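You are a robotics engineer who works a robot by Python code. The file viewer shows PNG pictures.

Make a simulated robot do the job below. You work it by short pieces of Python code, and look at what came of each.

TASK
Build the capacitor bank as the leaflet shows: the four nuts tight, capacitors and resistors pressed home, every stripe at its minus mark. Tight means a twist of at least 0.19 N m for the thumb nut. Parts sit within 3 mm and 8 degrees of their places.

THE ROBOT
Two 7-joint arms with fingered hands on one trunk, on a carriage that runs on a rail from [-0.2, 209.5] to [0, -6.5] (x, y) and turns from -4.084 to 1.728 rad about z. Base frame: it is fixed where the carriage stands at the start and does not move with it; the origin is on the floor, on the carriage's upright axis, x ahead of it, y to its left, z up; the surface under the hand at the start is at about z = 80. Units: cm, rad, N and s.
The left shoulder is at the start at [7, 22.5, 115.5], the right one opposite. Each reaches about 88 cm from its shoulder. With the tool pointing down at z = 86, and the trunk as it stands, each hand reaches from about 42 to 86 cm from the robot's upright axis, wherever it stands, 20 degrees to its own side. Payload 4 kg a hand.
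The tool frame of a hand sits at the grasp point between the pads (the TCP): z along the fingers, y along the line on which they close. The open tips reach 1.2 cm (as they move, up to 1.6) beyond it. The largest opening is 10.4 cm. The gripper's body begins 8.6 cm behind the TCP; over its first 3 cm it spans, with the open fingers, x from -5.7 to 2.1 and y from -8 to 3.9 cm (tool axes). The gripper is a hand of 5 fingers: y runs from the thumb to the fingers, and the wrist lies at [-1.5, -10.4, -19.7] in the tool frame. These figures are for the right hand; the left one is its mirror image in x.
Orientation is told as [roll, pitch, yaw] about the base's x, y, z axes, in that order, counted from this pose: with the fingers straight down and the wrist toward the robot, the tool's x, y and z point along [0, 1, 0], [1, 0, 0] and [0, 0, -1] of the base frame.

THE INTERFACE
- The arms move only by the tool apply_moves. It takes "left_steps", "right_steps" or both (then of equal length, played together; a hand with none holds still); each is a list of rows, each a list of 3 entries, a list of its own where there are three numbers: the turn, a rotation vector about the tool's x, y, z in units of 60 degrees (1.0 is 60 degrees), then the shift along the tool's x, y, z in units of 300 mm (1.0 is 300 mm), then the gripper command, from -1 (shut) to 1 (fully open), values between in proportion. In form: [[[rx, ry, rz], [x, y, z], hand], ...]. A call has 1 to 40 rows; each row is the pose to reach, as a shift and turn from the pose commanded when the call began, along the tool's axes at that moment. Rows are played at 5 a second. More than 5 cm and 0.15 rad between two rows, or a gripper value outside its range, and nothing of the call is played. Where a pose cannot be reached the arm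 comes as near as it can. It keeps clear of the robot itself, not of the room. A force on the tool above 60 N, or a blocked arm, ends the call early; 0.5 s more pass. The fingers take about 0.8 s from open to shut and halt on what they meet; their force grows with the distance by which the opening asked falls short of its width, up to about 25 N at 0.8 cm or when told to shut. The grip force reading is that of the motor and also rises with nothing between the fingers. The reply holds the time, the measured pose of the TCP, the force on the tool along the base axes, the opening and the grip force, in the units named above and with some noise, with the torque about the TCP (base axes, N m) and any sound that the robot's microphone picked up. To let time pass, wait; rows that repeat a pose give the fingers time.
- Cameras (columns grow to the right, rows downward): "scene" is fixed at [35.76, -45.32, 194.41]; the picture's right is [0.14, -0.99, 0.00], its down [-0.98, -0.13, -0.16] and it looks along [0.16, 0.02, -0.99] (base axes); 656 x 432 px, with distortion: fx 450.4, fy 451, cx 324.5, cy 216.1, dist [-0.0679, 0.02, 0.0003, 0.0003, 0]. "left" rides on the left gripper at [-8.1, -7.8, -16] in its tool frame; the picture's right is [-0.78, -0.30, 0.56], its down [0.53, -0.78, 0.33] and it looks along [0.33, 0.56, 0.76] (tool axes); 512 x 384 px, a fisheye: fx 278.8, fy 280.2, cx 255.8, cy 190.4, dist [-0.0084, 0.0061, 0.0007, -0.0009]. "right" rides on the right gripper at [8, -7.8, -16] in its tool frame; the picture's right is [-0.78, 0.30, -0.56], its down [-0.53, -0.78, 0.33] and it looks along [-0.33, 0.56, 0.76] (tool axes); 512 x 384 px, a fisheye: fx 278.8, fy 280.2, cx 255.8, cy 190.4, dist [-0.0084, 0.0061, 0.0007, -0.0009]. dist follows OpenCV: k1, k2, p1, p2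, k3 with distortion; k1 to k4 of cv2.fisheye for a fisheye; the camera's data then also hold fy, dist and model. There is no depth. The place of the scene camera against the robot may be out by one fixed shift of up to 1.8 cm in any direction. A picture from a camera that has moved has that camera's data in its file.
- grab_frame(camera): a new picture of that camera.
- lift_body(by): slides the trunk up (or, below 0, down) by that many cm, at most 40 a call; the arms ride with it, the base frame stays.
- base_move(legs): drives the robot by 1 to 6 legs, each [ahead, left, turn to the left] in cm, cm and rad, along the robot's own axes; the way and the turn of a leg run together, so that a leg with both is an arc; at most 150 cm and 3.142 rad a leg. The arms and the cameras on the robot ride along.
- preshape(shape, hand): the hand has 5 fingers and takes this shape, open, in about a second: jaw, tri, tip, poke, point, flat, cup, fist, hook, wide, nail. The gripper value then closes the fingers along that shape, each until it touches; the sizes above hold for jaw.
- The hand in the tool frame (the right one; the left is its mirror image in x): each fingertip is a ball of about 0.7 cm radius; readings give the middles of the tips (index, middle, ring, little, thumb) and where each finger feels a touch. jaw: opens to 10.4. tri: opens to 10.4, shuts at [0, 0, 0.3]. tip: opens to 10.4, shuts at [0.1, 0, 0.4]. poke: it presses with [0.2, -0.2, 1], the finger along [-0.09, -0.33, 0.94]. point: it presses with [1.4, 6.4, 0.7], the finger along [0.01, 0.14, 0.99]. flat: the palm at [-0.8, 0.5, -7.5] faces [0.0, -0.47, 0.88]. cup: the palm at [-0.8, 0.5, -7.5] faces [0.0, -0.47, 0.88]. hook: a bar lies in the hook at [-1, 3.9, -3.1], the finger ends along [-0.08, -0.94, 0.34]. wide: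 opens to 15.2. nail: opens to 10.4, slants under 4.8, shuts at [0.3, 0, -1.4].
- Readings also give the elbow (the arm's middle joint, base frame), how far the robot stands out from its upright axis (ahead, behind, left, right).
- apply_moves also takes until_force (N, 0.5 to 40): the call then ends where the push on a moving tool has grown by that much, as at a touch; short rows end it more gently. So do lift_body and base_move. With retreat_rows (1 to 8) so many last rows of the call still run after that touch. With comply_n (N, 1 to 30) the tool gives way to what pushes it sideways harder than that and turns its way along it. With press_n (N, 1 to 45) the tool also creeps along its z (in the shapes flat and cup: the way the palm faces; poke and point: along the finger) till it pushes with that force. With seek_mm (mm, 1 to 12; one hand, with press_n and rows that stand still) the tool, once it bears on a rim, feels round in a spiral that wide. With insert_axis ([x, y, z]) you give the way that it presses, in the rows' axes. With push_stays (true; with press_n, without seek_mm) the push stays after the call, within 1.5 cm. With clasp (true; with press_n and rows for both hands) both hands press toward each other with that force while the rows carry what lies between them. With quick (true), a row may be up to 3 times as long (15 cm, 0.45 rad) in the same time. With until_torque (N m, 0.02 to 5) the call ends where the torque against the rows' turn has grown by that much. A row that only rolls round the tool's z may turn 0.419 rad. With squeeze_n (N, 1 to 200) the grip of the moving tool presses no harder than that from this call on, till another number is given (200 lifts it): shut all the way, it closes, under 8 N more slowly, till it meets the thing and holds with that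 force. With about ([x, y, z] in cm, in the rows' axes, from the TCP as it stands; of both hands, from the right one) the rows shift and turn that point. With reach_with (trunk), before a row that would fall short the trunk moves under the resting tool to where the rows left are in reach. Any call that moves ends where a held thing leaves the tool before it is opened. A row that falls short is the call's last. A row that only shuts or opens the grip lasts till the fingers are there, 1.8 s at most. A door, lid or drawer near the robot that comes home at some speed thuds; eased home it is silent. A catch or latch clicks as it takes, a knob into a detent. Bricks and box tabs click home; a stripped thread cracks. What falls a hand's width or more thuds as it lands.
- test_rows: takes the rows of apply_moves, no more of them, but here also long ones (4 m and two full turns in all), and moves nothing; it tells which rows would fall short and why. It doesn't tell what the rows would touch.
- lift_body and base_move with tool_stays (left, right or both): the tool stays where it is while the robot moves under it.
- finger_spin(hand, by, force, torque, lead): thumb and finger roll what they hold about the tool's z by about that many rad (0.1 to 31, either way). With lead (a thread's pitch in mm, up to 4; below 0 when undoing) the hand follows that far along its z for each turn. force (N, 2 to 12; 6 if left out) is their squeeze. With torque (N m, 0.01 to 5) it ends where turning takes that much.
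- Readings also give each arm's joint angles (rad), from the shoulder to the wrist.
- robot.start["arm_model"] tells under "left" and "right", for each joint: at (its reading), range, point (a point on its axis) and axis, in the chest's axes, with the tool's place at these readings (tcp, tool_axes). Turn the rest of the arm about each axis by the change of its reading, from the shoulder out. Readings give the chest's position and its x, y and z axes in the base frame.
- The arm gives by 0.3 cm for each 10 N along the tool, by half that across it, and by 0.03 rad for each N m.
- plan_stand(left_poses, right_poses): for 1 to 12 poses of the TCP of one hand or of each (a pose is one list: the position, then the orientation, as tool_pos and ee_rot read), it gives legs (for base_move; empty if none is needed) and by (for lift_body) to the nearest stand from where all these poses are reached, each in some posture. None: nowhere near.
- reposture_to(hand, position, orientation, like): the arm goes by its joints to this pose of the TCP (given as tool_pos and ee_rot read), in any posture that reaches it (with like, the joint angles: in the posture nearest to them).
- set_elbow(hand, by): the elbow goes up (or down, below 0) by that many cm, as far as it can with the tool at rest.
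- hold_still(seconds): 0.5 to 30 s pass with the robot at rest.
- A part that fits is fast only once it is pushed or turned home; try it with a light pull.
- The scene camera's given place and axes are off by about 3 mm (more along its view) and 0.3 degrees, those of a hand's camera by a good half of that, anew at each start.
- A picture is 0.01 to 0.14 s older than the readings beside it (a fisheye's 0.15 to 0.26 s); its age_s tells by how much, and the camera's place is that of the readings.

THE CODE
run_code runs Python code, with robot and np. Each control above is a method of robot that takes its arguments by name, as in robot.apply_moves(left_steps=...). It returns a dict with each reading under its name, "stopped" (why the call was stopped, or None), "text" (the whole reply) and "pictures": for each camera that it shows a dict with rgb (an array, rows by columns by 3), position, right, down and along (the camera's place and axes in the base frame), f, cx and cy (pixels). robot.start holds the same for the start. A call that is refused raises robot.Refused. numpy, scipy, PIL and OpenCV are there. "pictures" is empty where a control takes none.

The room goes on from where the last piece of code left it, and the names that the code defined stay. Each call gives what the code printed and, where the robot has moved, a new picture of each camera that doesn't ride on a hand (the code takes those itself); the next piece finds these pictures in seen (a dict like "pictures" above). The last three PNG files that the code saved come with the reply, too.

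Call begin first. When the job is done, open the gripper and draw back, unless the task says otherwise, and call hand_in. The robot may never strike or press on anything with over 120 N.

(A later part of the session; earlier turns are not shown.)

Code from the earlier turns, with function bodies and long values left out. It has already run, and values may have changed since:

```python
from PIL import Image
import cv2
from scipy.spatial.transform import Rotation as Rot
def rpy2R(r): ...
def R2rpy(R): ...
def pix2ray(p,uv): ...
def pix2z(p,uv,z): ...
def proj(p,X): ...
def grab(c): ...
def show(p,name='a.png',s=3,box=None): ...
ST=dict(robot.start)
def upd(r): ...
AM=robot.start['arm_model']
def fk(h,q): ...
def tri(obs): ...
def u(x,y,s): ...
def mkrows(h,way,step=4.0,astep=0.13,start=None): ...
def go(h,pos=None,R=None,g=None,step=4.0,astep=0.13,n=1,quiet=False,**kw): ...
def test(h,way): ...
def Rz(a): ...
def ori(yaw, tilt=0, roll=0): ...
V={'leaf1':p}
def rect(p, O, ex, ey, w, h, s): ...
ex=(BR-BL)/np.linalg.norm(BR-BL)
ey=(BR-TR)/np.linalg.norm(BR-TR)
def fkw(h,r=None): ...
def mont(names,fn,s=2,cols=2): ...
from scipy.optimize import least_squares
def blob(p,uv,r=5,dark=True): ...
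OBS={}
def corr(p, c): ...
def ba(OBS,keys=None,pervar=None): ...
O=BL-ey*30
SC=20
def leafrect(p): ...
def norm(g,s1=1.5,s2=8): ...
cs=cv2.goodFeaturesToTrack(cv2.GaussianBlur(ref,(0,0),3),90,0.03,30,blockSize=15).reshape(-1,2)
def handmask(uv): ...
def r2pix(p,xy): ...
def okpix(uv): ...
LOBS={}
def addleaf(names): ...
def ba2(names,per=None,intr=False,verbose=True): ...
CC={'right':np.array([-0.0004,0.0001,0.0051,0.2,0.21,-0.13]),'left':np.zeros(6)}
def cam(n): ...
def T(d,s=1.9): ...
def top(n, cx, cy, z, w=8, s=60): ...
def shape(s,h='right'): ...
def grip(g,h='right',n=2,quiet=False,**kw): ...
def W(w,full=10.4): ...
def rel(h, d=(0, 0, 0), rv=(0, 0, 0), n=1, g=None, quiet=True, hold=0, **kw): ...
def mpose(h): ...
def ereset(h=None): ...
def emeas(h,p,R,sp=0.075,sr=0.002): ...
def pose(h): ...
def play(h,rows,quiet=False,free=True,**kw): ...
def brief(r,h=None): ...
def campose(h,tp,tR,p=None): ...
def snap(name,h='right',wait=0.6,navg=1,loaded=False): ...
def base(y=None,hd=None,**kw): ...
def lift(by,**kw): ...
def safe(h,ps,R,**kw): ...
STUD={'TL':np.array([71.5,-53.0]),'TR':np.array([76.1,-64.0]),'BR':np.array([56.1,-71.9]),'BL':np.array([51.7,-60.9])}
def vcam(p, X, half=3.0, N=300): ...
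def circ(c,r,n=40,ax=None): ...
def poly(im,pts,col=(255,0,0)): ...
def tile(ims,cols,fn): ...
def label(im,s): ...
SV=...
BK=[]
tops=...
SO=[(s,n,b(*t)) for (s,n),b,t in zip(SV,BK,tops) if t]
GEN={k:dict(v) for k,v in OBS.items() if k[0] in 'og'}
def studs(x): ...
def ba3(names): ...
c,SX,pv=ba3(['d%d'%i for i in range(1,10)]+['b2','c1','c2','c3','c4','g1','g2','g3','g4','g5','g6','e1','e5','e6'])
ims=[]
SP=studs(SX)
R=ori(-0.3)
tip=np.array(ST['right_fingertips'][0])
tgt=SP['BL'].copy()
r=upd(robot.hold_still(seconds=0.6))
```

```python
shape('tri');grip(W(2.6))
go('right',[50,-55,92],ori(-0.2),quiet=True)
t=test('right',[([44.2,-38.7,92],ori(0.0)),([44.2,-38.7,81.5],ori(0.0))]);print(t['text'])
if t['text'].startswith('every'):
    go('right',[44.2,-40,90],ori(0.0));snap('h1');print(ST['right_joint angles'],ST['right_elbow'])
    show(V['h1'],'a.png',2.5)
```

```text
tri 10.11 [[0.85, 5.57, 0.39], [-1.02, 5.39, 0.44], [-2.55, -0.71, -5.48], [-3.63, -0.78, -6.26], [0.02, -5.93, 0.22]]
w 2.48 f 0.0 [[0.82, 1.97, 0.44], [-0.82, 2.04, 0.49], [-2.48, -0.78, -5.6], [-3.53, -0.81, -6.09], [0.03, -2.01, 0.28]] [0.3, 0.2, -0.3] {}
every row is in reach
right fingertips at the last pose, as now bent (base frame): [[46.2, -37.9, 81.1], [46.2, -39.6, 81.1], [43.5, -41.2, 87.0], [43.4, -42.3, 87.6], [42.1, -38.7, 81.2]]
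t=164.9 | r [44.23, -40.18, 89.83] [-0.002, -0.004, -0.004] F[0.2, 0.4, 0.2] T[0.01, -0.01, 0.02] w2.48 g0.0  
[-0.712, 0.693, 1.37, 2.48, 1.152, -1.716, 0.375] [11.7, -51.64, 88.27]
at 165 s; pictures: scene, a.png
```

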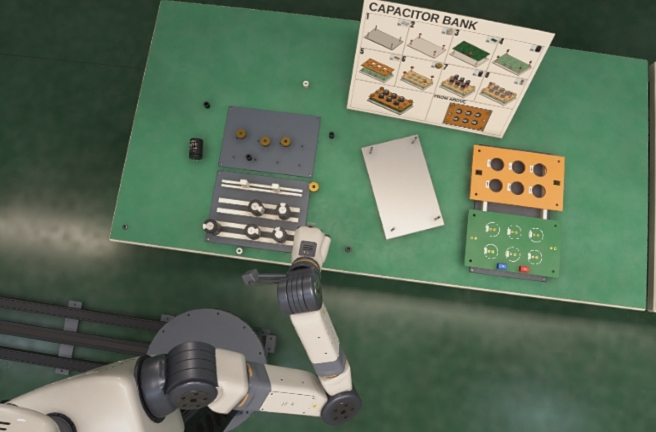

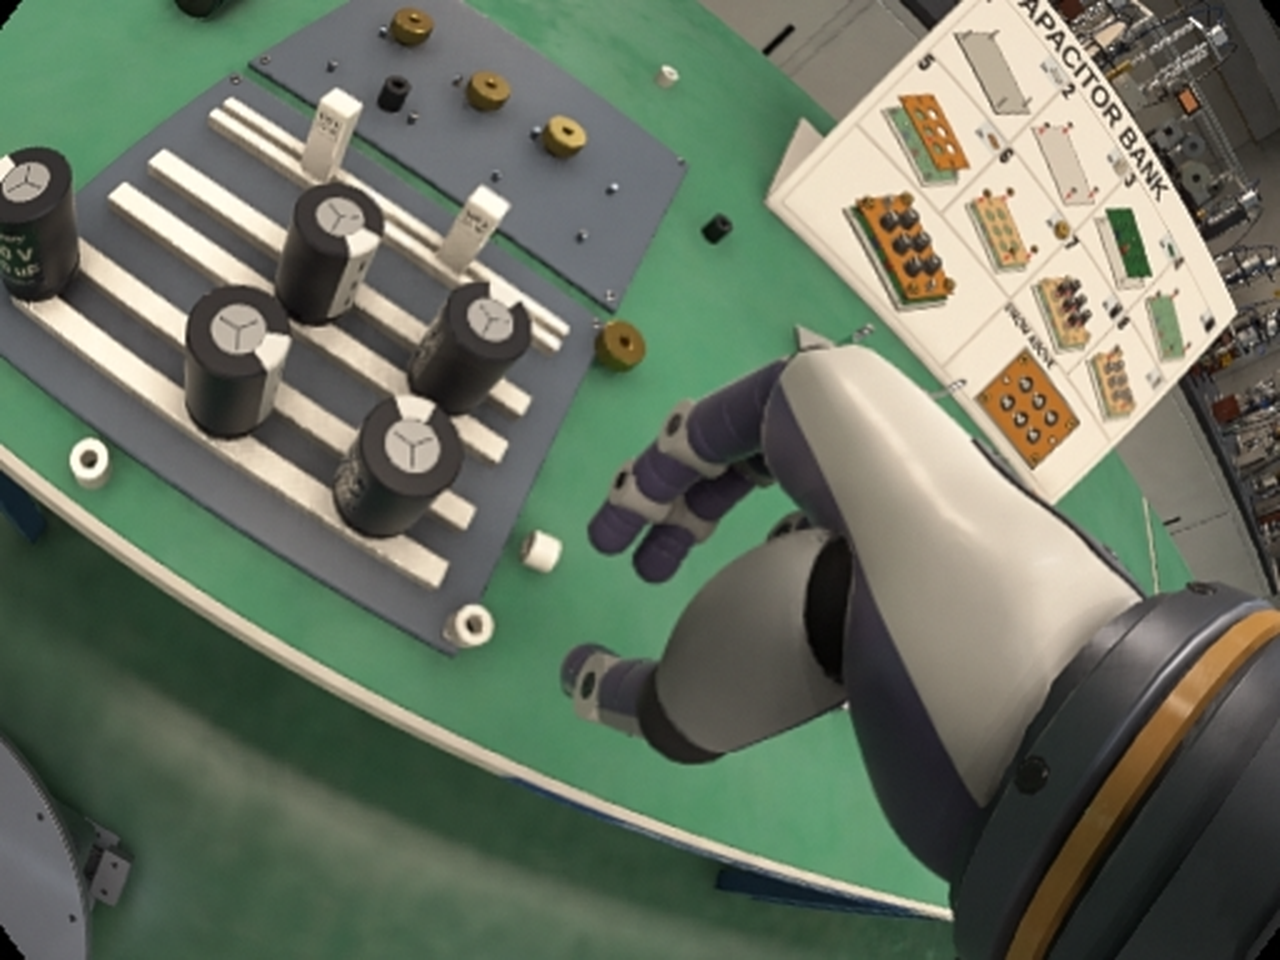

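```python
from scipy.ndimage import map_coordinates
def samp(p,X,ch=None):
    uv=proj(p,X.reshape(-1,3));g=p['rgb'].astype(float).mean(2) if ch is None else ch
    return map_coordinates(g,[uv[:,1],uv[:,0]],order=1,mode='nearest').reshape(X.shape[:-1])
def edgefit(p,c0,radii,rng=0.5,ax=None,dl=0.06,ch=None):
    """radii: list of (r,sign[,arcfun]); sign +1: brighter outside, -1 brighter inside, 0: any colour step"""
    c0=np.array(c0,float);t=np.linspace(0,2*np.pi,48,endpoint=False)
    if ax is None: a,b=np.array([1.,0,0]),np.array([0,1.,0])
    else: a=np.cross(ax,[0,1,0.01]);a/=np.linalg.norm(a);b=np.cross(ax,a)
    dirs=np.outer(np.cos(t),a)+np.outer(np.sin(t),b);chs=[p['rgb'][...,i].astype(float) for i in range(3)]
    best=np.zeros(2)
    for st,rg in((0.04,rng),(0.01,0.05)):
        g=np.arange(-rg,rg+1e-6,st);A,B=np.meshgrid(g+best[0],g+best[1]);C=c0+A.reshape(-1,1,1)*a+B.reshape(-1,1,1)*b;sc=0
        for r,s in radii:
            if s: d=s*(samp(p,C+(r+dl)*dirs,ch)-samp(p,C+(r-dl)*dirs,ch))
            else: d=np.sqrt(sum((samp(p,C+(r+dl)*dirs,c_)-samp(p,C+(r-dl)*dirs,c_))**2 for c_ in chs)/3)
            sc=sc+(np.sign(d)*np.sqrt(np.abs(d))).mean(1)
        i=np.argmax(sc);best=np.array([A.ravel()[i],B.ravel()[i]])
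    return c0+best[0]*a+best[1]*b,float(sc[i])
def overlay(p,X,circles,half=2.0,N=400,txt=''):
    im,to,back=vcam(p,X,half,N)
    for cc in circles: poly(im,to(circ(cc[0],cc[1],ax=cc[3] if len(cc)>3 else None)),cc[2] if len(cc)>2 else (255,0,0))
    return label(im,txt)
WR=[(0.35,1),(0.8,-1)]
ims=[];obs=[]
for n in ['h1','e5','e6']:
    X,s=edgefit(cam(n),[44.2,-38.7,81.7],WR);print(n,X.round(2),s);obs.append((cam(n),proj(cam(n),X)))
    ims.append(overlay(cam(n),X,[(X,0.35),(X,0.8),(X-[0,0,1.2],0.8,(0,0,255))],txt=n))
print(tri(obs))
for n in ['e1']:
    X,s=edgefit(cam(n),[88.3,-33.6,81.3],WR);print(n,X.round(2),s)
    ims.append(overlay(cam(n),X,[(X,0.35),(X,0.8),(X-[0,0,1.2],0.8,(0,0,255))],txt=n))
tile(ims,4,'a.png')
```

```text
h1 [ 44.16 -38.62  81.7 ] 17.206095352193163
e5 [ 44.21 -38.52  81.7 ] 17.719621967160478
e6 [ 44.22 -38.6   81.7 ] 18.800654773652496
(array([ 44.20657064, -38.59751958,  81.5915826 ]), [0.05, 0.04, 0.02])
e1 [ 88.32 -33.39  81.3 ] 15.44462801103526
at 165 s; pictures: a.png
```

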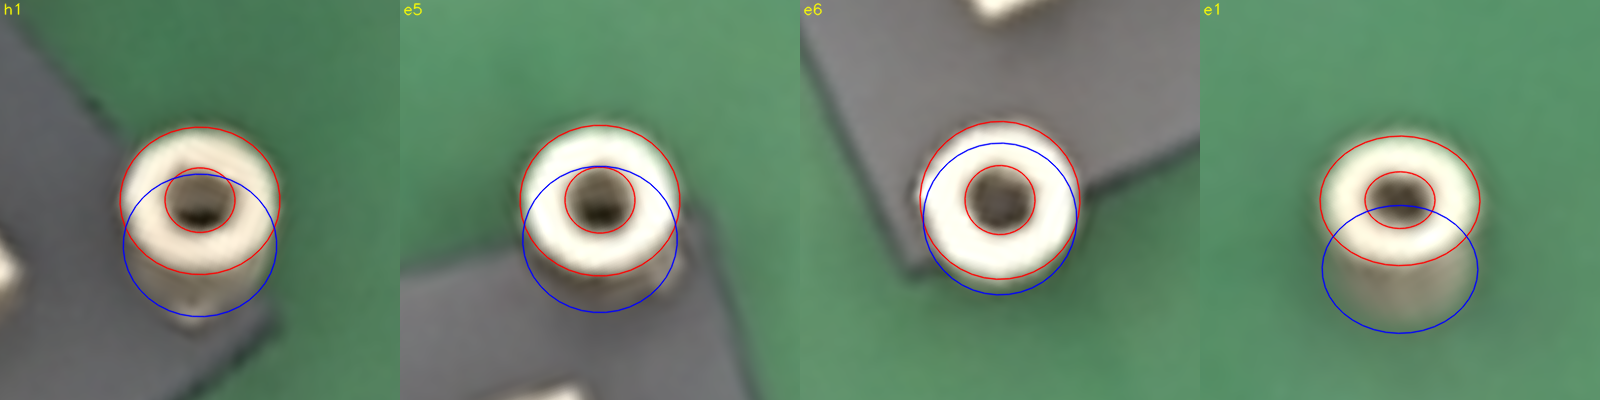

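```python
R=ori(0.0);X=np.array([44.2,-38.6,81.62]);T0=X-R@np.array([0,0.2,0])
go('right',[T0[0],T0[1],84.5],R,step=2,quiet=True);snap('h2')
Xn,s=edgefit(cam('h2'),X,[(0.33,1),(0.77,-1)]);print(Xn.round(2),pose('right')[0].round(2))
T0=Xn-R@np.array([0,0.2,0])
go('right',[T0[0],T0[1],82.3],R,step=1,quiet=True,until_force=3)
r=go('right',[T0[0],T0[1],81.4],R,step=0.07,until_force=2)
snap('h3',loaded=True);brief(ST,'right')
tile([overlay(cam(n),Xn,[(Xn,0.33),(Xn,0.77)],3.5,600) for n in ['h2','h3']],2,'a.png')
```

```text
[ 44.22 -38.57  81.62] [ 44.03 -38.61  84.46]
t=171.6 STOP: stopped in row 13 (right hand): the force on the tool changed by as much as was asked; the commanded pose now lies on the row's line, as far along as the tool got | r [43.97, -38.51, 81.69] [0.001, -0.001, 0.002] F[-0.6, -0.5, 0.3] T[0.01, 0.02, 0.02] w2.49 g0.0  {'right_touch': [[1.35, 2.09, 1.22], None, None, None, None]}
t=172.2 | r [43.98, -38.51, 81.68] [0.001, -0.001, 0.002] F[0.1, -0.2, -0.4] T[0.02, -0.01, 0.01] w2.55 g0.1  {'right_mean force': [-0.07, 0.17, 0.26], 'right_touch': [[1.35, 2.09, 1.22], None, None, None, None]}
at 172 s; pictures: scene, a.png
```

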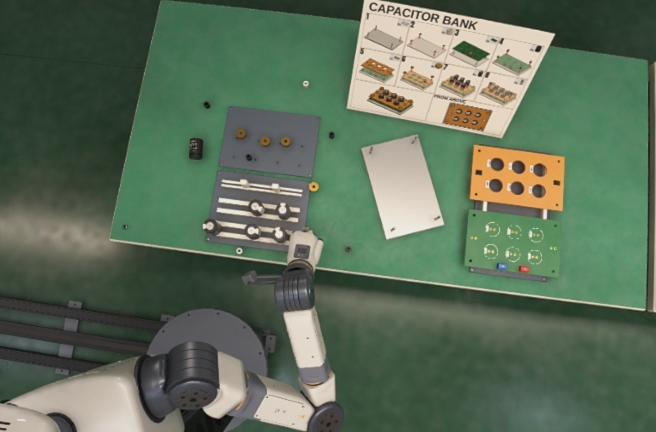

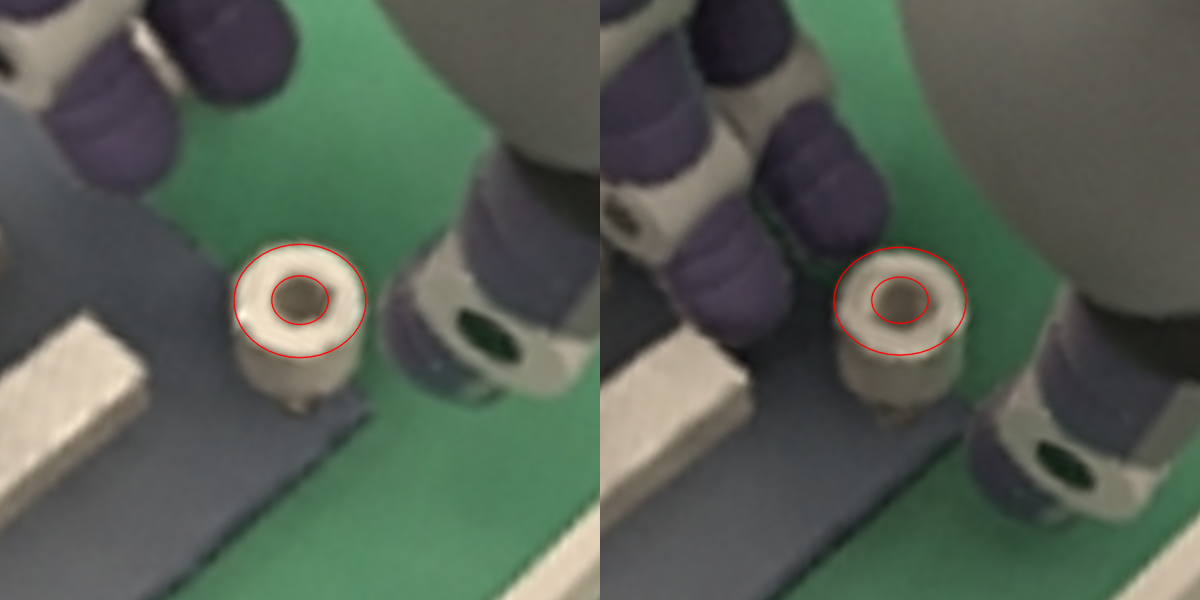

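```python
r=grip(-1,n=3,squeeze_n=7)
snap('h4',loaded=True);brief(ST,'right')
r=rel('right',(0,0,3),n=5);r=rel('right',(0,-3,4),n=3)
snap('h5');brief(ST,'right');print(ST['right_fingertips'])
p=cam('h5');Xh=p['tp']+p['tR']@np.array([0,0.2,0.05]);Xh,s=edgefit(p,Xh,[(0.33,1),(0.77,-1)]);print(p['tR'].T@(Xh-p['tp']),s)
tile([overlay(cam('h4'),Xn,[(Xn,0.33),(Xn,0.77)],3,600),overlay(p,Xh,[(Xh,0.33),(Xh,0.77),(Xh-[0,0,1.2],0.77,(0,0,255))],3,600)],2,'a.png')
```

```text
w 0.47 f 4.9 [[0.96, 0.82, 0.43], [-0.79, 1.12, 0.54], [-2.46, -0.63, -5.92], [-3.56, -0.88, -6.44], [0.06, -1.21, 0.29]] [-0.7, -0.9, 0.7] {'right_touch': [[0.44, 0.57, 0.41], [-0.5, 0.7, 0.63], None, None, [-0.03, -0.72, 0.29]]}
t=174.3 | r [43.97, -38.51, 81.7] [0.001, -0.001, 0.002] F[0.3, -1.0, 0.3] T[0.0, -0.02, -0.03] w0.38 g4.5  {'right_mean force': [0.07, -0.26, 0.51], 'right_touch': [[0.55, 0.51, 0.38], [-0.44, 0.72, 0.41], None, None, [-0.08, -0.68, 0.31]]}
t=177.5 | r [43.94, -41.48, 88.55] [0.001, -0.001, 0.002] F[-0.2, 0.5, -0.3] T[0.06, -0.03, 0.03] w0.46 g4.3  {'right_mean force': [0.53, -0.01, 0.05], 'right_touch': [[0.47, 0.57, 0.4], [-0.55, 0.66, 0.46], None, None, [-0.1, -0.57, 0.35]]}
[[0.96, 0.82, 0.43], [-0.89, 0.99, 0.54], [-2.49, -0.47, -6.47], [-3.62, -0.73, -6.9], [-0.02, -1.16, 0.31]]
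[-0.02959421  0.01993284  0.04995921] 11.674870212805843
at 178 s; pictures: scene, a.png
```

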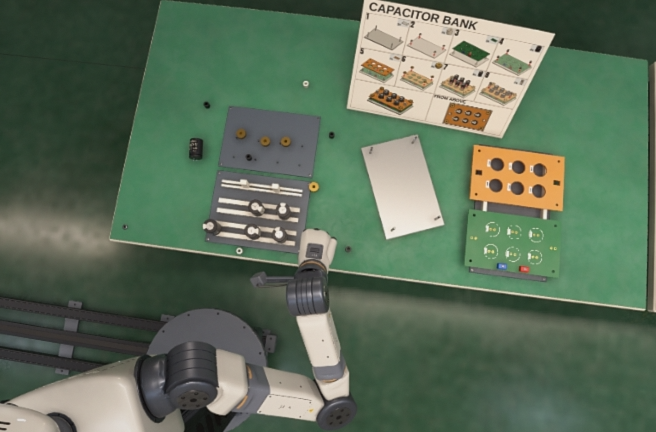

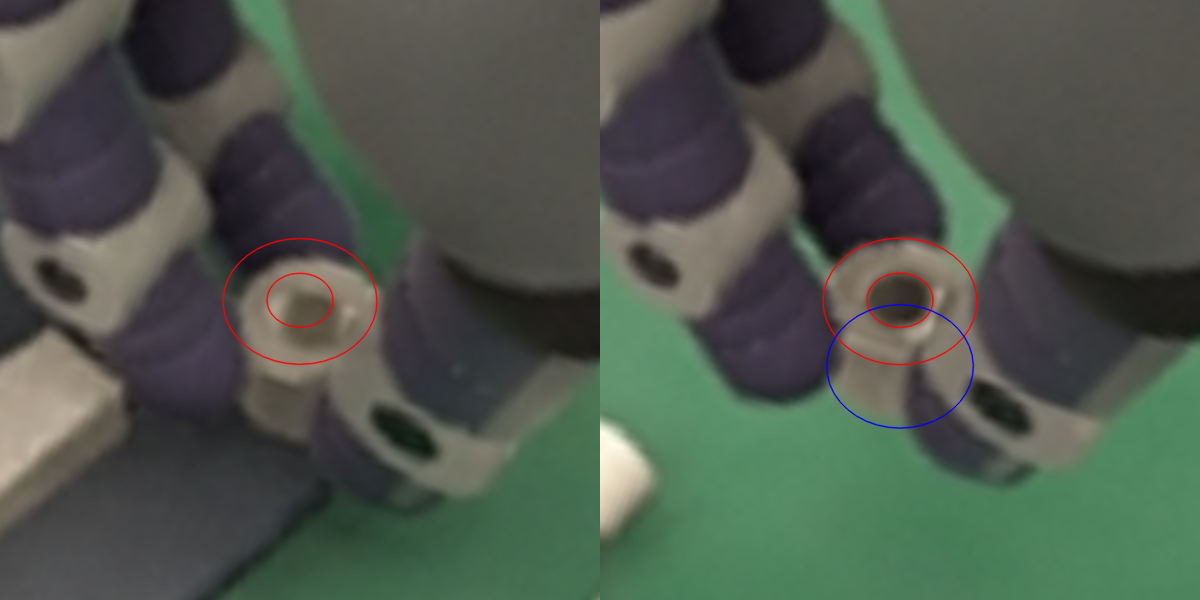

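```python
HOLD=np.array([-0.04,0.06,1.25])
R=ori(-0.3)
def above(st,hold,R,dz): return np.array([st[0],st[1],st[2]+dz])-R@hold
safe('right',above(SP['BL'],HOLD,R,4),R,quiet=True)
go('right',above(SP['BL'],HOLD,R,2.2),R,step=1);snap('h6',navg=2)
def studview(n,st,hold,r=0.77,h=1.2,half=3,N=700):
    p=cam(n);B=p['tp']+p['tR']@hold;Tt=B-p['tR'][:,2]*h
    im,to,back=vcam(p,(B+st)/2,half,N)
    poly(im,to(circ(st,0.3)));poly(im,to([st+[0,0,-0.5],st+[0,0,-4.7]]));poly(im,to(circ(Tt,0.33)),(255,255,0));poly(im,to(circ(Tt,r)),(255,255,0));poly(im,to(circ(B,r)),(0,0,255))
    return im
tile([studview('h6',SP['BL'],HOLD)],1,'a.png');print(ST['right_elbow'])
```

```text
t=180.0 | r [51.98, -60.59, 88.64] [0.003, 0.004, -0.303] F[0.0, 0.7, -0.5] T[0.01, 0.02, -0.04] w0.42 g5.1  {'right_touch': [[0.38, 0.5, 0.46], [-0.49, 0.7, 0.42], None, None, [-0.07, -0.6, 0.28]]}
[15.53, -53.45, 90.93]
at 181 s; pictures: scene, a.png
```

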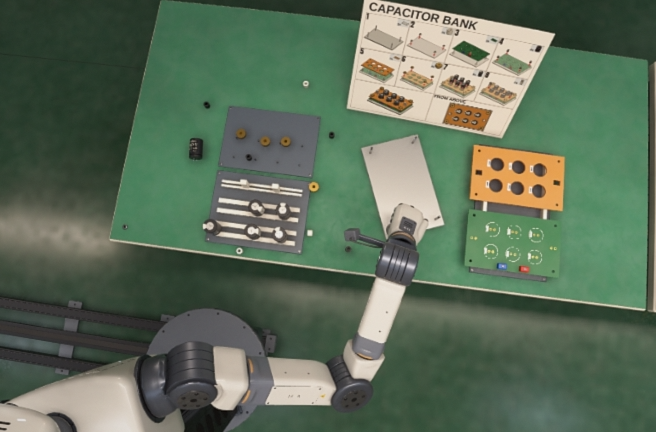

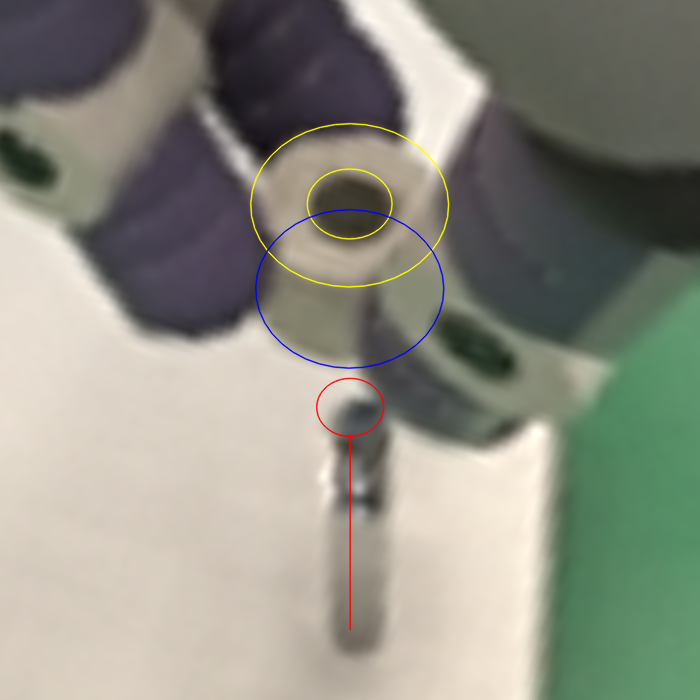

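```python
rel('right',(-0.08,0,-1.8),n=4)
r=rel('right',(0,0,-1.4),n=20,until_force=2,quiet=False)
snap('h7',loaded=True);brief(ST,'right')
tile([studview('h7',SP['BL'],HOLD,0.7)],1,'a.png')
```

```text
t=186.1 | r [51.92, -60.67, 85.6] [0.001, 0.003, -0.302] F[-0.3, -0.4, 0.1] T[0.0, 0.0, 0.0] w0.38 g4.9  {'right_touch': [[0.48, 0.57, 0.36], [-0.49, 0.69, 0.53], None, None, [-0.09, -0.8, 0.36]]}
t=186.7 | r [52.15, -60.59, 85.43] [0.001, 0.003, -0.302] F[0.5, -0.3, -0.3] T[0.06, -0.04, 0.0] w0.36 g5.3  {'right_mean force': [-0.02, 0.09, 0.06], 'right_touch': [[0.42, 0.49, 0.37], [-0.48, 0.67, 0.49], None, None, [-0.07, -0.79, 0.38]]}
at 187 s; pictures: scene, a.png
```

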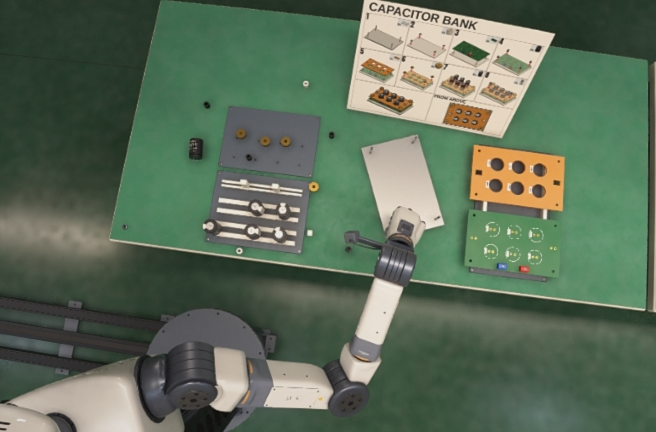

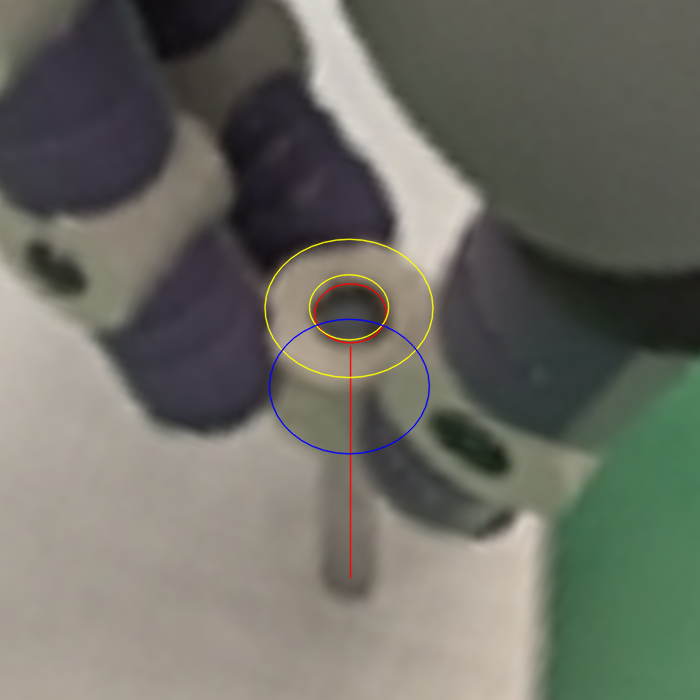

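```python
def down(z,step=0.15,f=2.5,h='right',quiet=False,**kw):
    p,_=pose(h);d=z-p[2];n=min(40,max(1,int(np.ceil(abs(d)/step))))
    return rel(h,(0,0,d),n=n,until_force=f,quiet=quiet,**kw)
r=down(82.3,0.4)
r=down(81.5,0.08)
grip(W(2.4),n=3)
rel('right',(0,0,6),n=5)
snap('h8');p=cam('h8');tile([vcam(p,[*SP['BL'][:2],82],3,500)[0]],1,'a.png')
```

```text
t=188.6 | r [52.05, -60.62, 82.31] [0.003, 0.005, -0.302] F[0.0, 0.4, 0.7] T[0.0, 0.0, 0.02] w0.43 g5.0  {'right_touch': [[0.42, 0.52, 0.44], [-0.57, 0.72, 0.43], None, None, [-0.09, -0.69, 0.29]]}
t=190.3 STOP: stopped in row 6 (right hand): the force on the tool changed by as much as was asked; the commanded pose now lies on the row's line, as far along as the tool got | r [51.98, -60.62, 82.06] [0.001, 0.003, -0.302] F[-0.1, -0.6, 0.2] T[0.02, 0.0, 0.0] w0.48 g6.1  {'right_touch': [[0.4, 0.47, 0.45], [-0.43, 0.76, 0.51], None, None, [-0.11, -0.72, 0.29]]}
w 2.5 f 0.1 [[0.87, 1.91, 0.39], [-0.94, 1.91, 0.33], [-2.43, -0.68, -5.56], [-3.59, -0.8, -6.18], [-0.02, -1.96, 0.33]] [0.3, -0.6, -0.4] {}
at 194 s; pictures: scene, a.png
```

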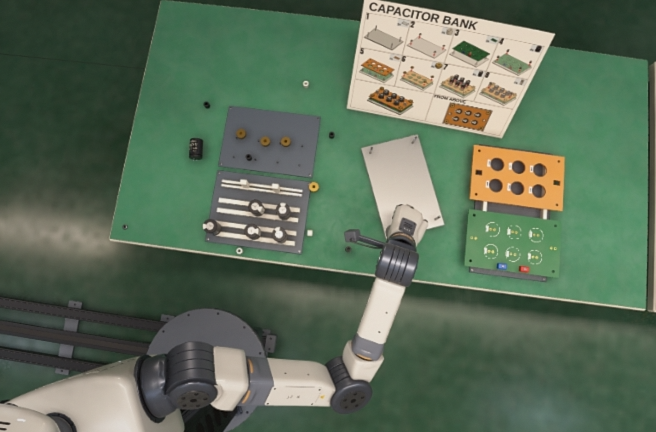

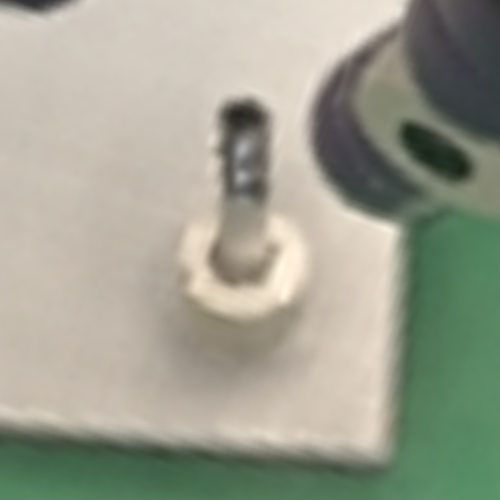

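```python
WR=[(0.33,1),(0.72,-1)]
def travel(ps,R,z=93,h='right',**kw):
    if np.shape(R)==(3,): R=rpy2R(R)
    p,Rc=pose(h);way=[]
    if p[2]<z-0.3: way.append(([p[0],p[1],z],Rc))
    way+=[([ps[0],ps[1],max(z,ps[2])],R)]
    if ps[2]<z: way.append((ps,R))
    t=test(h,way)['text']
    if not t.startswith('every'): raise RuntimeError(t)
    for w in way:
        r=go(h,w[0],w[1],quiet=True,**kw)
        if r['stopped']: raise RuntimeError(r['stopped'])
    return r
def hover_small(X,yaw,rings,name,off=(0,0.1,0),z=92):
    R=ori(yaw);T0=np.array(X)-R@np.array(off)
    t=test('right',[([T0[0],T0[1],z],R),([T0[0],T0[1],X[2]-0.2],R)])['text']
    if not t.startswith('every'): raise RuntimeError(t)
    travel([T0[0],T0[1],X[2]+3.2],R,z);snap(name)
    Xn,s=edgefit(cam(name),X,rings);print('found',Xn.round(2),round(s,1),'elbow',ST['right_elbow'],ST['right_joint angles'])
    return Xn,R,overlay(cam(name),Xn,[(Xn,r_) for r_,_ in rings],3.5,500)
def take_small(Xn,R,zt,off=(0,0.1,0),sq=7,lift=5):
    T0=Xn-R@np.array(off)
    go('right',[T0[0],T0[1],zt+1.8],R,step=1,quiet=True)
    r=go('right',[T0[0],T0[1],zt+0.5],R,step=0.4,quiet=True,until_force=3)
    if r['stopped']: raise RuntimeError('early touch')
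    r=down(zt-0.2,0.07,2.2,quiet=True)
    zz=(snap('tmp',loaded=True,wait=0.5)['tp'])[2];print('z at grasp',round(zz,2))
    grip(-1,n=3,squeeze_n=sq)
    rel('right',(0,0,lift),n=int(lift/0.8)+1)
    return zz
def inhand(name,ztop,rings,h=1.2,c0=(0,0.05)):
    snap(name,navg=2);p=cam(name);Xh=p['tp']+p['tR']@np.array([c0[0],c0[1],ztop]);Xh,s=edgefit(p,Xh,rings,0.4,ax=p['tR'][:,2]);t=p['tR'].T@(Xh-p['tp']);print('in hand',t.round(2),round(s,1),ST.get('right_touch'))
    return t+[0,0,h],overlay(p,Xh,[(Xh,r_) for r_,_ in rings]+[(Xh+p['tR'][:,2]*h,rings[-1][0],(0,0,255))],2.5,500)
Xn,R,im=hover_small([88.3,-33.4,81.25],-0.15,WR,'i1');tile([im],1,'a.png')
```

```text
found [ 88.11 -33.7   81.25] 1.3 elbow [47.56, -33.92, 115.38] [-1.168, 2.388, 0.23, 0.794, 2.379, -0.545, 0.347]
at 199 s; pictures: scene, a.png
```

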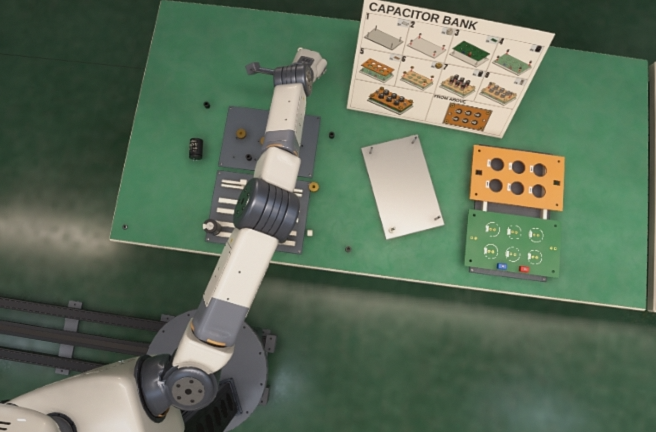

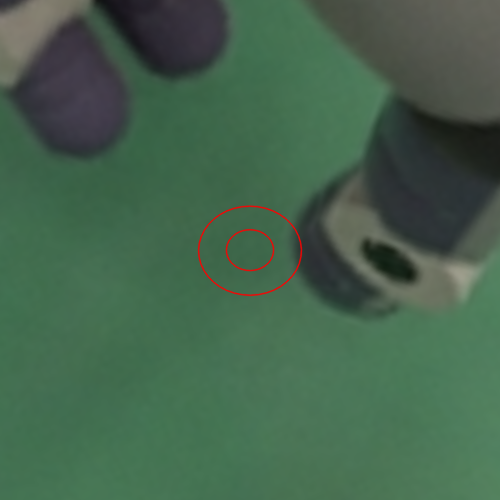

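```python
brief(ST,'right');print(pose('right'),ST['robot x, y, heading'],ST['chest position'],V['i1']['raw'][0],V['i1']['position'])
show(V['i1'],'a.png',2)
snap('i2');show(V['i2'],'b.png',2);brief(ST,'right')
```

```text
t=198.9 | r [88.12, -33.58, 84.46] [-0.001, 0.005, -0.147] F[-0.4, 0.7, 0.4] T[0.02, 0.0, -0.03] w2.50 g0.1  {'right_mean force': [-0.18, 0.17, 0.12], 'right_touch': [[0.4, 0.47, 0.45], [-0.43, 0.76, 0.51], None, None, [-0.11, -0.72, 0.29]]}
(array([ 88.12026945, -33.55305669,  84.49586852]), array([[ 1.46035228e-01,  9.89266719e-01, -5.00701442e-03],
       [ 9.89278570e-01, -1.46039754e-01, -5.48573370e-04],
       [-1.27390853e-03, -4.87322103e-03, -9.99987314e-01]])) [0.4, -6.59, 0.447] [-0.01, -6.39, 107.36] [ 81.61 -24.57 100.54] [ 81.6321936  -24.54733311 100.51235096]
t=199.6 | r [88.12, -33.57, 84.45] [-0.001, 0.005, -0.147] F[-0.2, -0.1, -0.5] T[0.01, 0.01, 0.01] w2.50 g0.0  {'right_mean force': [0.21, 0.01, 0.14], 'right_touch': [[0.4, 0.47, 0.45], [-0.43, 0.76, 0.51], None, None, [-0.11, -0.72, 0.29]]}
at 200 s; pictures: scene, a.png, b.png
```

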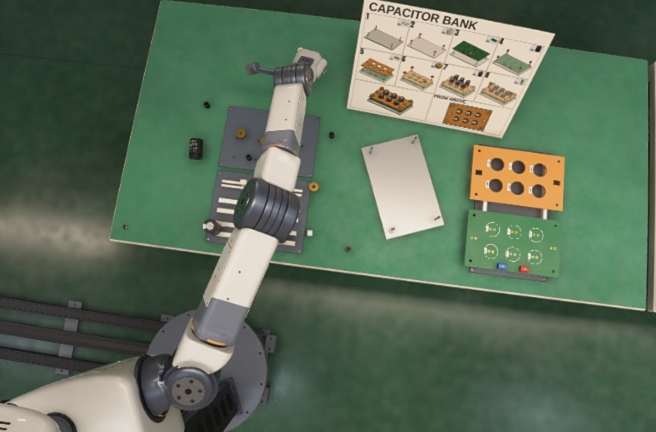

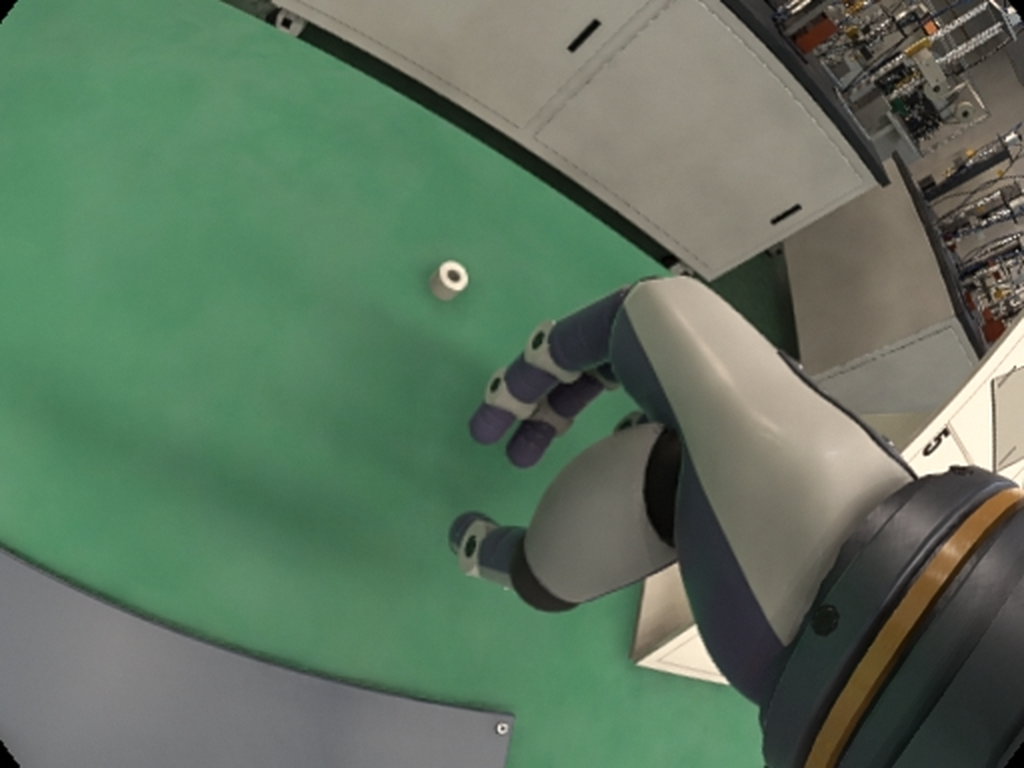

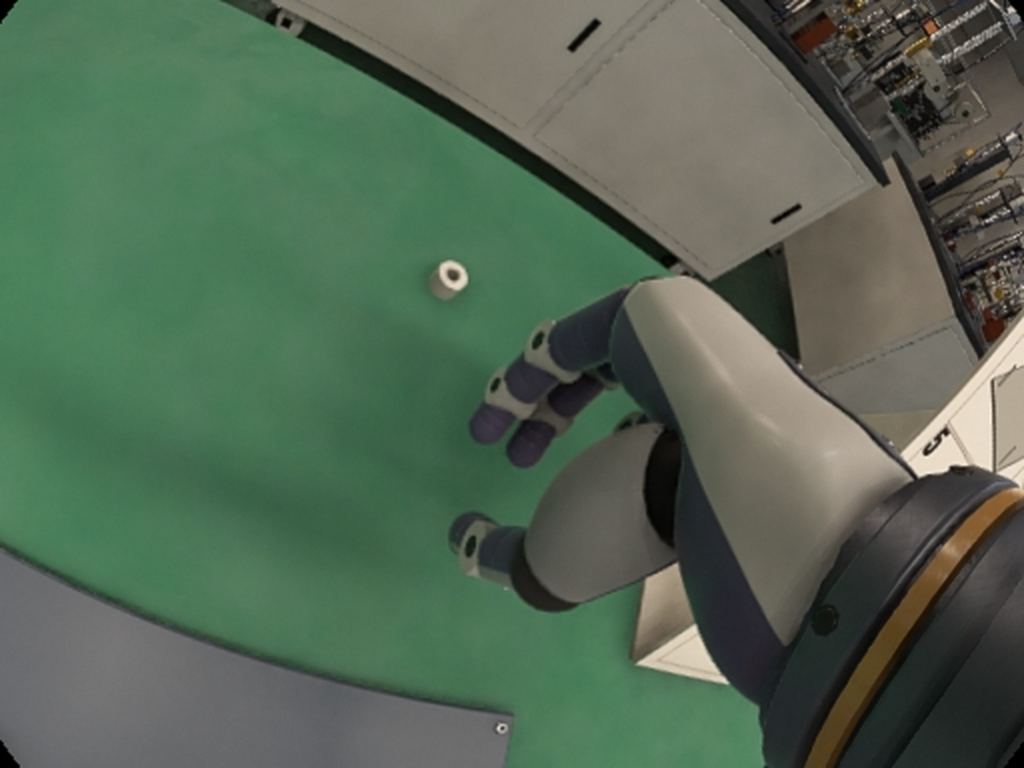

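```python
p=cam('i2')
print('spacer',pix2z(p,u(453,274,2),81.25),'screw',pix2z(p,u(502,728,2),80.45),'leaflet corner',pix2z(p,u(636,664,2),80.8))
print('screw before',pix2z(cam('e1'),u(344,405,1.9),80.45),'leaf',pix2z(cam('e1'),u(453,387,1.9),80.8))
for n in ['h1','h2','h5','h6','h7','h8']:
    print(n,proj(cam(n),[88.3,-33.4,81.2]).round(0))
tile([label(vcam(cam(n),[90,-33.4,81],10,400)[0],n) for n in ['e1','h1','h6','h8']]+[vcam(seen['scene'],[90,-33.4,81],10,400)[0]],5,'a.png')
```

```text
spacer [ 98.01525289 -30.73278373  81.25      ] screw [ 79.34881966 -38.33387025  80.45      ] leaflet corner [ 83.16203764 -45.2316061   80.8       ]
screw before [ 79.39891347 -38.10939195  80.45      ] leaf [ 83.23560009 -45.05537389  80.8       ]
h1 [268.  29.]
h2 [292.  16.]
h5 [268.  20.]
h6 [ 91. -33.]
h7 [ 95. -51.]
h8 [ 92. -36.]
at 200 s; pictures: a.png
```

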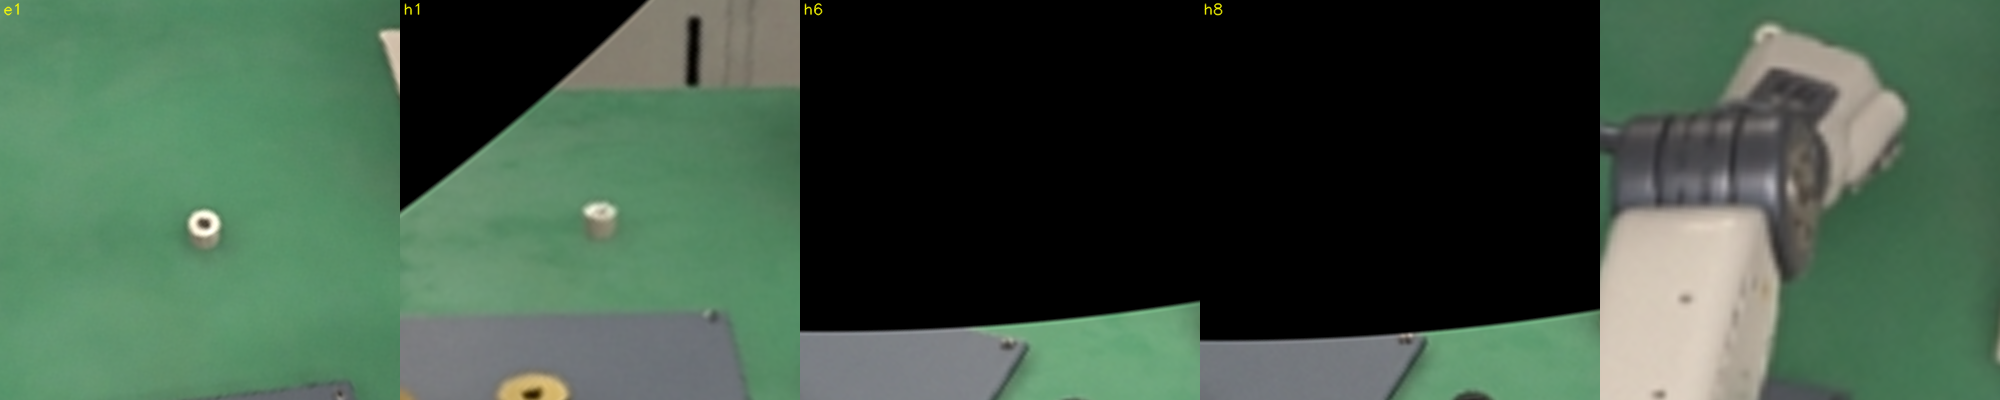

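```python
LIM=np.array(AM['right']['range'])
def chest(hd=None,z=None,y=None):
    C=np.array(ST['chest axes']).T if hd is None else Rz(hd);c=np.array(ST['chest position'],float)
    if z is not None:c[2]=z
    if y is not None:c[1]=y
    return c,C
def ik(h,pos,R,q0,ch=None,q3=None):
    c,C=ch or chest();pl=C.T@(np.array(pos)-c);Rl=C.T@R;q=np.array(q0,float)
    for it in range(80):
        p,Rr,pts,ax=fk(h,q)
        e=np.r_[(pl-p)/30,Rot.from_matrix(Rl@Rr.T).as_rotvec()]
        if np.linalg.norm(e)<1e-4: break
        J=np.vstack([np.cross(ax,p-pts).T/30,ax.T])
        dq=J.T@np.linalg.solve(J@J.T+0.002*np.eye(6),e);dq*=min(1,0.4/np.abs(dq).max())
        q=np.clip(q+dq,LIM[:,0],LIM[:,1])
    return q,np.linalg.norm(e),c+C@pts[3]
def postures(h,pos,R,ch=None,N=40,seed=0):
    rng=np.random.default_rng(seed);out=[]
    for i in range(N):
        q,e,el=ik(h,pos,R,rng.uniform(LIM[:,0]*0.8+0.1,LIM[:,1]*0.8),ch)
        if e<1e-3: out.append((np.minimum(q-LIM[:,0],LIM[:,1]-q).min(),q,el))
    out.sort(key=lambda o:-o[0]);return out
def pp(o,k=8):
    for m,q,el in o[:k]: print('  m%.2f'%m,q.round(2),el.round(0))
go('right',[86,-33.5,94],None,step=0.7)
print(ST['right_joint angles'],ST['right_elbow'])
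for hd in (0.45,0.2):
    print(hd);pp(postures('right',[86,-33.5,84],ori(-0.15),chest(hd)),10)
X1=np.array([98.0,-30.73,81.25])
for hd in (0.7,0.85,1.0):
  for yw in (-0.9,-0.7):
    R=ori(yw,0,0.5);print(hd,yw,(R@[-1.5,-10.4,-19.7]).round(1));pp(postures('right',X1,R,chest(hd,z=103),N=20),3)
```

```text
t=202.7 | r [85.97, -33.34, 93.88] [-0.001, 0.005, -0.147] F[0.1, 1.4, 0.0] T[0.0, -0.01, 0.0] w2.50 g0.0  
[-0.878, 2.382, 0.141, 0.949, 2.285, -0.658, 0.408] [44.5, -35.67, 121.7]
0.45
  m0.93 [ 1.21  1.04 -1.04  0.97  0.99 -1.08  0.53] [ 44. -42. 102.]
  m0.93 [ 1.21  1.04 -1.03  0.97  0.98 -1.08  0.53] [ 44. -42. 102.]
  m0.88 [ 1.11  1.   -0.83  0.97  0.88 -1.13  0.49] [ 44. -41. 100.]
  m0.80 [ 1.01  0.93 -0.54  0.97  0.72 -1.21  0.41] [ 45. -39.  97.]
  m0.78 [ 0.98  0.9  -0.45  0.97  0.66 -1.23  0.38] [ 45. -39.  97.]
  m0.76 [ 0.96  0.87 -0.37  0.97  0.61 -1.25  0.35] [ 45. -38.  96.]
  m0.75 [ 0.95  0.85 -0.33  0.97  0.58 -1.26  0.33] [ 45. -38.  96.]
  m0.68 [ 0.91  0.71 -0.02  0.97  0.34 -1.33  0.19] [ 45. -34.  93.]
  m0.68 [ 0.91  0.71 -0.02  0.97  0.34 -1.33  0.19] [ 45. -34.  93.]
  m0.67 [ 0.91  0.69  0.02  0.97  0.31 -1.33  0.17] [ 45. -34.  93.]
0.2
  m0.52 [ 1.26  0.19  0.44  0.56 -0.33 -1.14 -0.05] [ 44. -28.  99.]
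  m0.52 [ 1.52  0.57 -1.62  0.56  1.35 -0.9   0.44] [ 44. -37. 106.]
  m0.52 [ 1.27  0.46 -0.57  0.56  0.53 -1.11  0.25] [ 44. -35. 100.]
  m0.52 [ 1.28  0.16  0.58  0.56 -0.46 -1.12 -0.1 ] [ 44. -27.  99.]
  m0.52 [ 1.36  0.53 -1.    0.56  0.87 -1.04  0.35] [ 44. -37. 102.]
  m0.52 [ 1.35  0.52 -0.94  0.56  0.83 -1.05  0.34] [ 44. -36. 102.]
  m0.52 [ 1.29  0.14  0.66  0.56 -0.53 -1.11 -0.12] [ 44. -26. 100.]
  m0.52 [ 1.28  0.46 -0.59  0.56  0.55 -1.11  0.26] [ 44. -35. 100.]
  m0.52 [ 1.35  0.52 -0.95  0.56  0.83 -1.05  0.34] [ 44. -36. 102.]
  m0.52 [ 1.28  0.46 -0.59  0.56  0.55 -1.11  0.26] [ 44. -35. 100.]
0.7 -0.9 [-14.9   1.5  16.6]
  m0.56 [ 1.52  1.14 -1.74  0.6   1.24 -0.76  1.46] [ 51. -32. 102.]
  m0.56 [ 1.1   1.07 -0.67  0.6   0.66 -0.94  1.29] [ 51. -31.  96.]
  m0.56 [ 1.04  0.78  0.41  0.6  -0.15 -1.02  0.93] [ 52. -24.  93.]
0.7 -0.7 [-14.9  -1.5  16.6]
  m0.49 [ 1.17  1.11 -0.84  0.52  1.   -0.82  0.98] [ 51. -32.  98.]
  m0.49 [ 1.27  1.14 -1.12  0.52 -1.98  0.77 -2.13] [ 51. -32.  99.]
  m0.49 [ 1.03  0.91  0.12  0.52  0.31 -0.95  0.75] [ 52. -28.  94.]
0.85 -0.9 [-14.9   1.5  16.6]
  m0.68 [ 0.77  1.33 -0.55  0.72  0.85 -0.91  1.36] [ 51. -32.  98.]
  m0.68 [ 1.36  1.4  -1.51  0.72 -1.98  0.78 -1.68] [ 51. -32. 102.]
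  m0.37 [ 1.82  1.38 -2.2   0.72  1.36 -0.7   1.5 ] [ 52. -32. 104.]
0.85 -0.7 [-14.9  -1.5  16.6]
  m0.61 [ 0.79  1.35 -0.58  0.64  1.11 -0.8   1.01] [ 51. -32.  98.]
  m0.61 [ 0.73  1.32 -0.43  0.64 -2.11  0.83 -2.15] [ 51. -32.  97.]
  m0.61 [ 0.66  1.17  0.13  0.64  0.63 -0.95  0.84] [ 51. -30.  94.]
1.0 -0.9 [-14.9   1.5  16.6]
  m0.72 [ 0.28  1.66 -0.75  0.76 -1.68  0.64 -1.67] [ 52. -30. 105.]
  m0.72 [ 0.29  1.66 -0.75  0.76  1.46 -0.64  1.47] [ 52. -30. 105.]
  m0.72 [ 1.18  1.62 -1.47  0.76 -1.84  0.71 -1.7 ] [ 51. -31. 103.]
1.0 -0.7 [-14.9  -1.5  16.6]
  m0.63 [-0.06  1.7  -0.62  0.67 -1.08  0.49 -2.21] [ 52. -29. 106.]
  m0.63 [-0.18  1.35  0.59  0.67 -2.14  0.85 -2.23] [ 51. -30.  97.]
  m0.41 [ 1.98  1.09  2.16  0.67 -1.92 -0.53 -0.04] [ 56. -18. 108.]
at 203 s; pictures: scene
```

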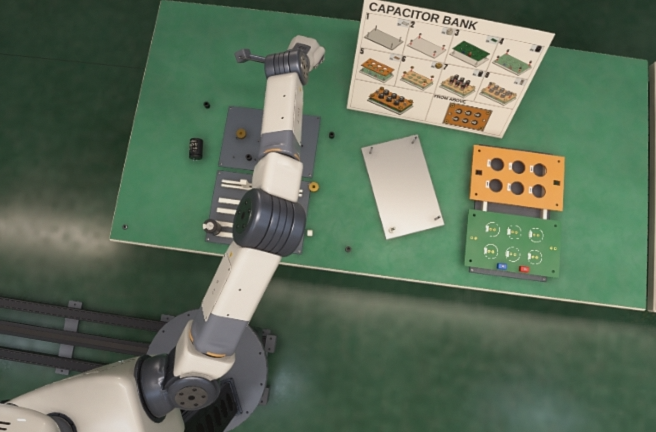

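```python
def qnow(h='right'): return np.array(ST[h+'_joint angles'])
def repost(pos,R,q,h='right'):
    r=upd(robot.reposture_to(hand=h,position=[float(v) for v in pos],orientation=[float(v) for v in R2rpy(R)],like=[float(v) for v in q]))
    upd(robot.hold_still(seconds=0.6));ereset(h);brief(r,h);print(ST[h+'_joint angles'],ST[h+'_elbow']);return r
def jpath(q1,h='right',n=12):
    c,C=chest();q0=qnow(h);o=[]
    for s in np.linspace(0,1,n):
        p,R,pts,_=fk(h,q0+(q1-q0)*s);o.append(np.r_[c+C@p,c+C@pts[3],c+C@pts[5]])
    return np.array(o)
go('right',[78,-24,106],ori(-0.1),step=1.5)
print(ST['right_joint angles'],ST['right_elbow'])
o=postures('right',[78,-24,106],ori(-0.1));pp(o,12)
print(jpath(o[0][1]).round(0))
```

```text
t=205.4 | r [77.85, -23.84, 105.9] [0.002, -0.004, -0.104] F[-0.1, -0.4, -0.1] T[0.02, -0.02, 0.03] w2.50 g0.0  
[-0.524, 2.347, 0.361, 1.34, 1.829, -0.965, 0.799] [38.96, -39.08, 127.71]
  m0.50 [ 1.88  1.08 -1.46  1.33  1.17 -1.51  0.74] [ 44. -42. 113.]
  m0.35 [ 1.57  1.02 -0.98  1.33 -2.19  1.66 -2.49] [ 46. -41. 109.]
  m0.34 [ 1.52 -0.05  0.88  1.33  2.19  1.66  2.65] [ 47.  -9. 107.]
  m0.31 [-0.59  2.26  0.55  1.33  1.7  -1.08  0.8 ] [ 40. -41. 125.]
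  m0.31 [-0.59  2.26  0.55  1.33  1.7  -1.08  0.8 ] [ 40. -41. 125.]
  m0.31 [ 1.5   0.99 -0.85  1.33  0.89 -1.7   0.62] [ 46. -40. 107.]
  m0.30 [ 1.48 -0.01  0.81  1.33 -0.88 -1.7  -0.46] [ 47. -10. 106.]
  m0.29 [ 1.61 -0.11  1.04  1.33  2.04  1.56  2.59] [ 46.  -7. 110.]
  m0.29 [ 1.61 -0.11  1.04  1.33  2.04  1.56  2.59] [ 46.  -7. 110.]
  m0.25 [-0.54  2.32  0.41  1.33  1.8  -1.    0.78] [ 39. -40. 127.]
  m0.23 [ 2.16 -0.17  1.89  1.33 -1.83 -0.98 -0.61] [ 40.  -8. 126.]
  m0.23 [ 2.15 -0.17  1.87  1.33 -1.81 -1.   -0.62] [ 40.  -8. 125.]
[[ 78. -24. 106.  39. -39. 127.  67. -24. 125.]
 [ 77. -34. 109.  35. -44. 127.  65. -33. 128.]
 [ 75. -43. 109.  32. -48. 125.  63. -41. 128.]
 [ 72. -49. 106.  30. -51. 121.  61. -48. 126.]
 [ 71. -52. 102.  29. -54. 117.  61. -51. 122.]
 [ 70. -52.  98.  29. -54. 113.  61. -53. 118.]
 [ 71. -49.  94.  31. -54. 110.  62. -51. 115.]
 [ 72. -44.  93.  34. -53. 107.  65. -48. 113.]
 [ 74. -39.  93.  37. -51. 106.  67. -43. 114.]
 [ 76. -33.  95.  40. -48. 107.  68. -37. 116.]
 [ 77. -28. 100.  42. -45. 109.  69. -30. 120.]
 [ 78. -24. 106.  44. -42. 113.  67. -24. 126.]]
at 205 s; pictures: scene
```

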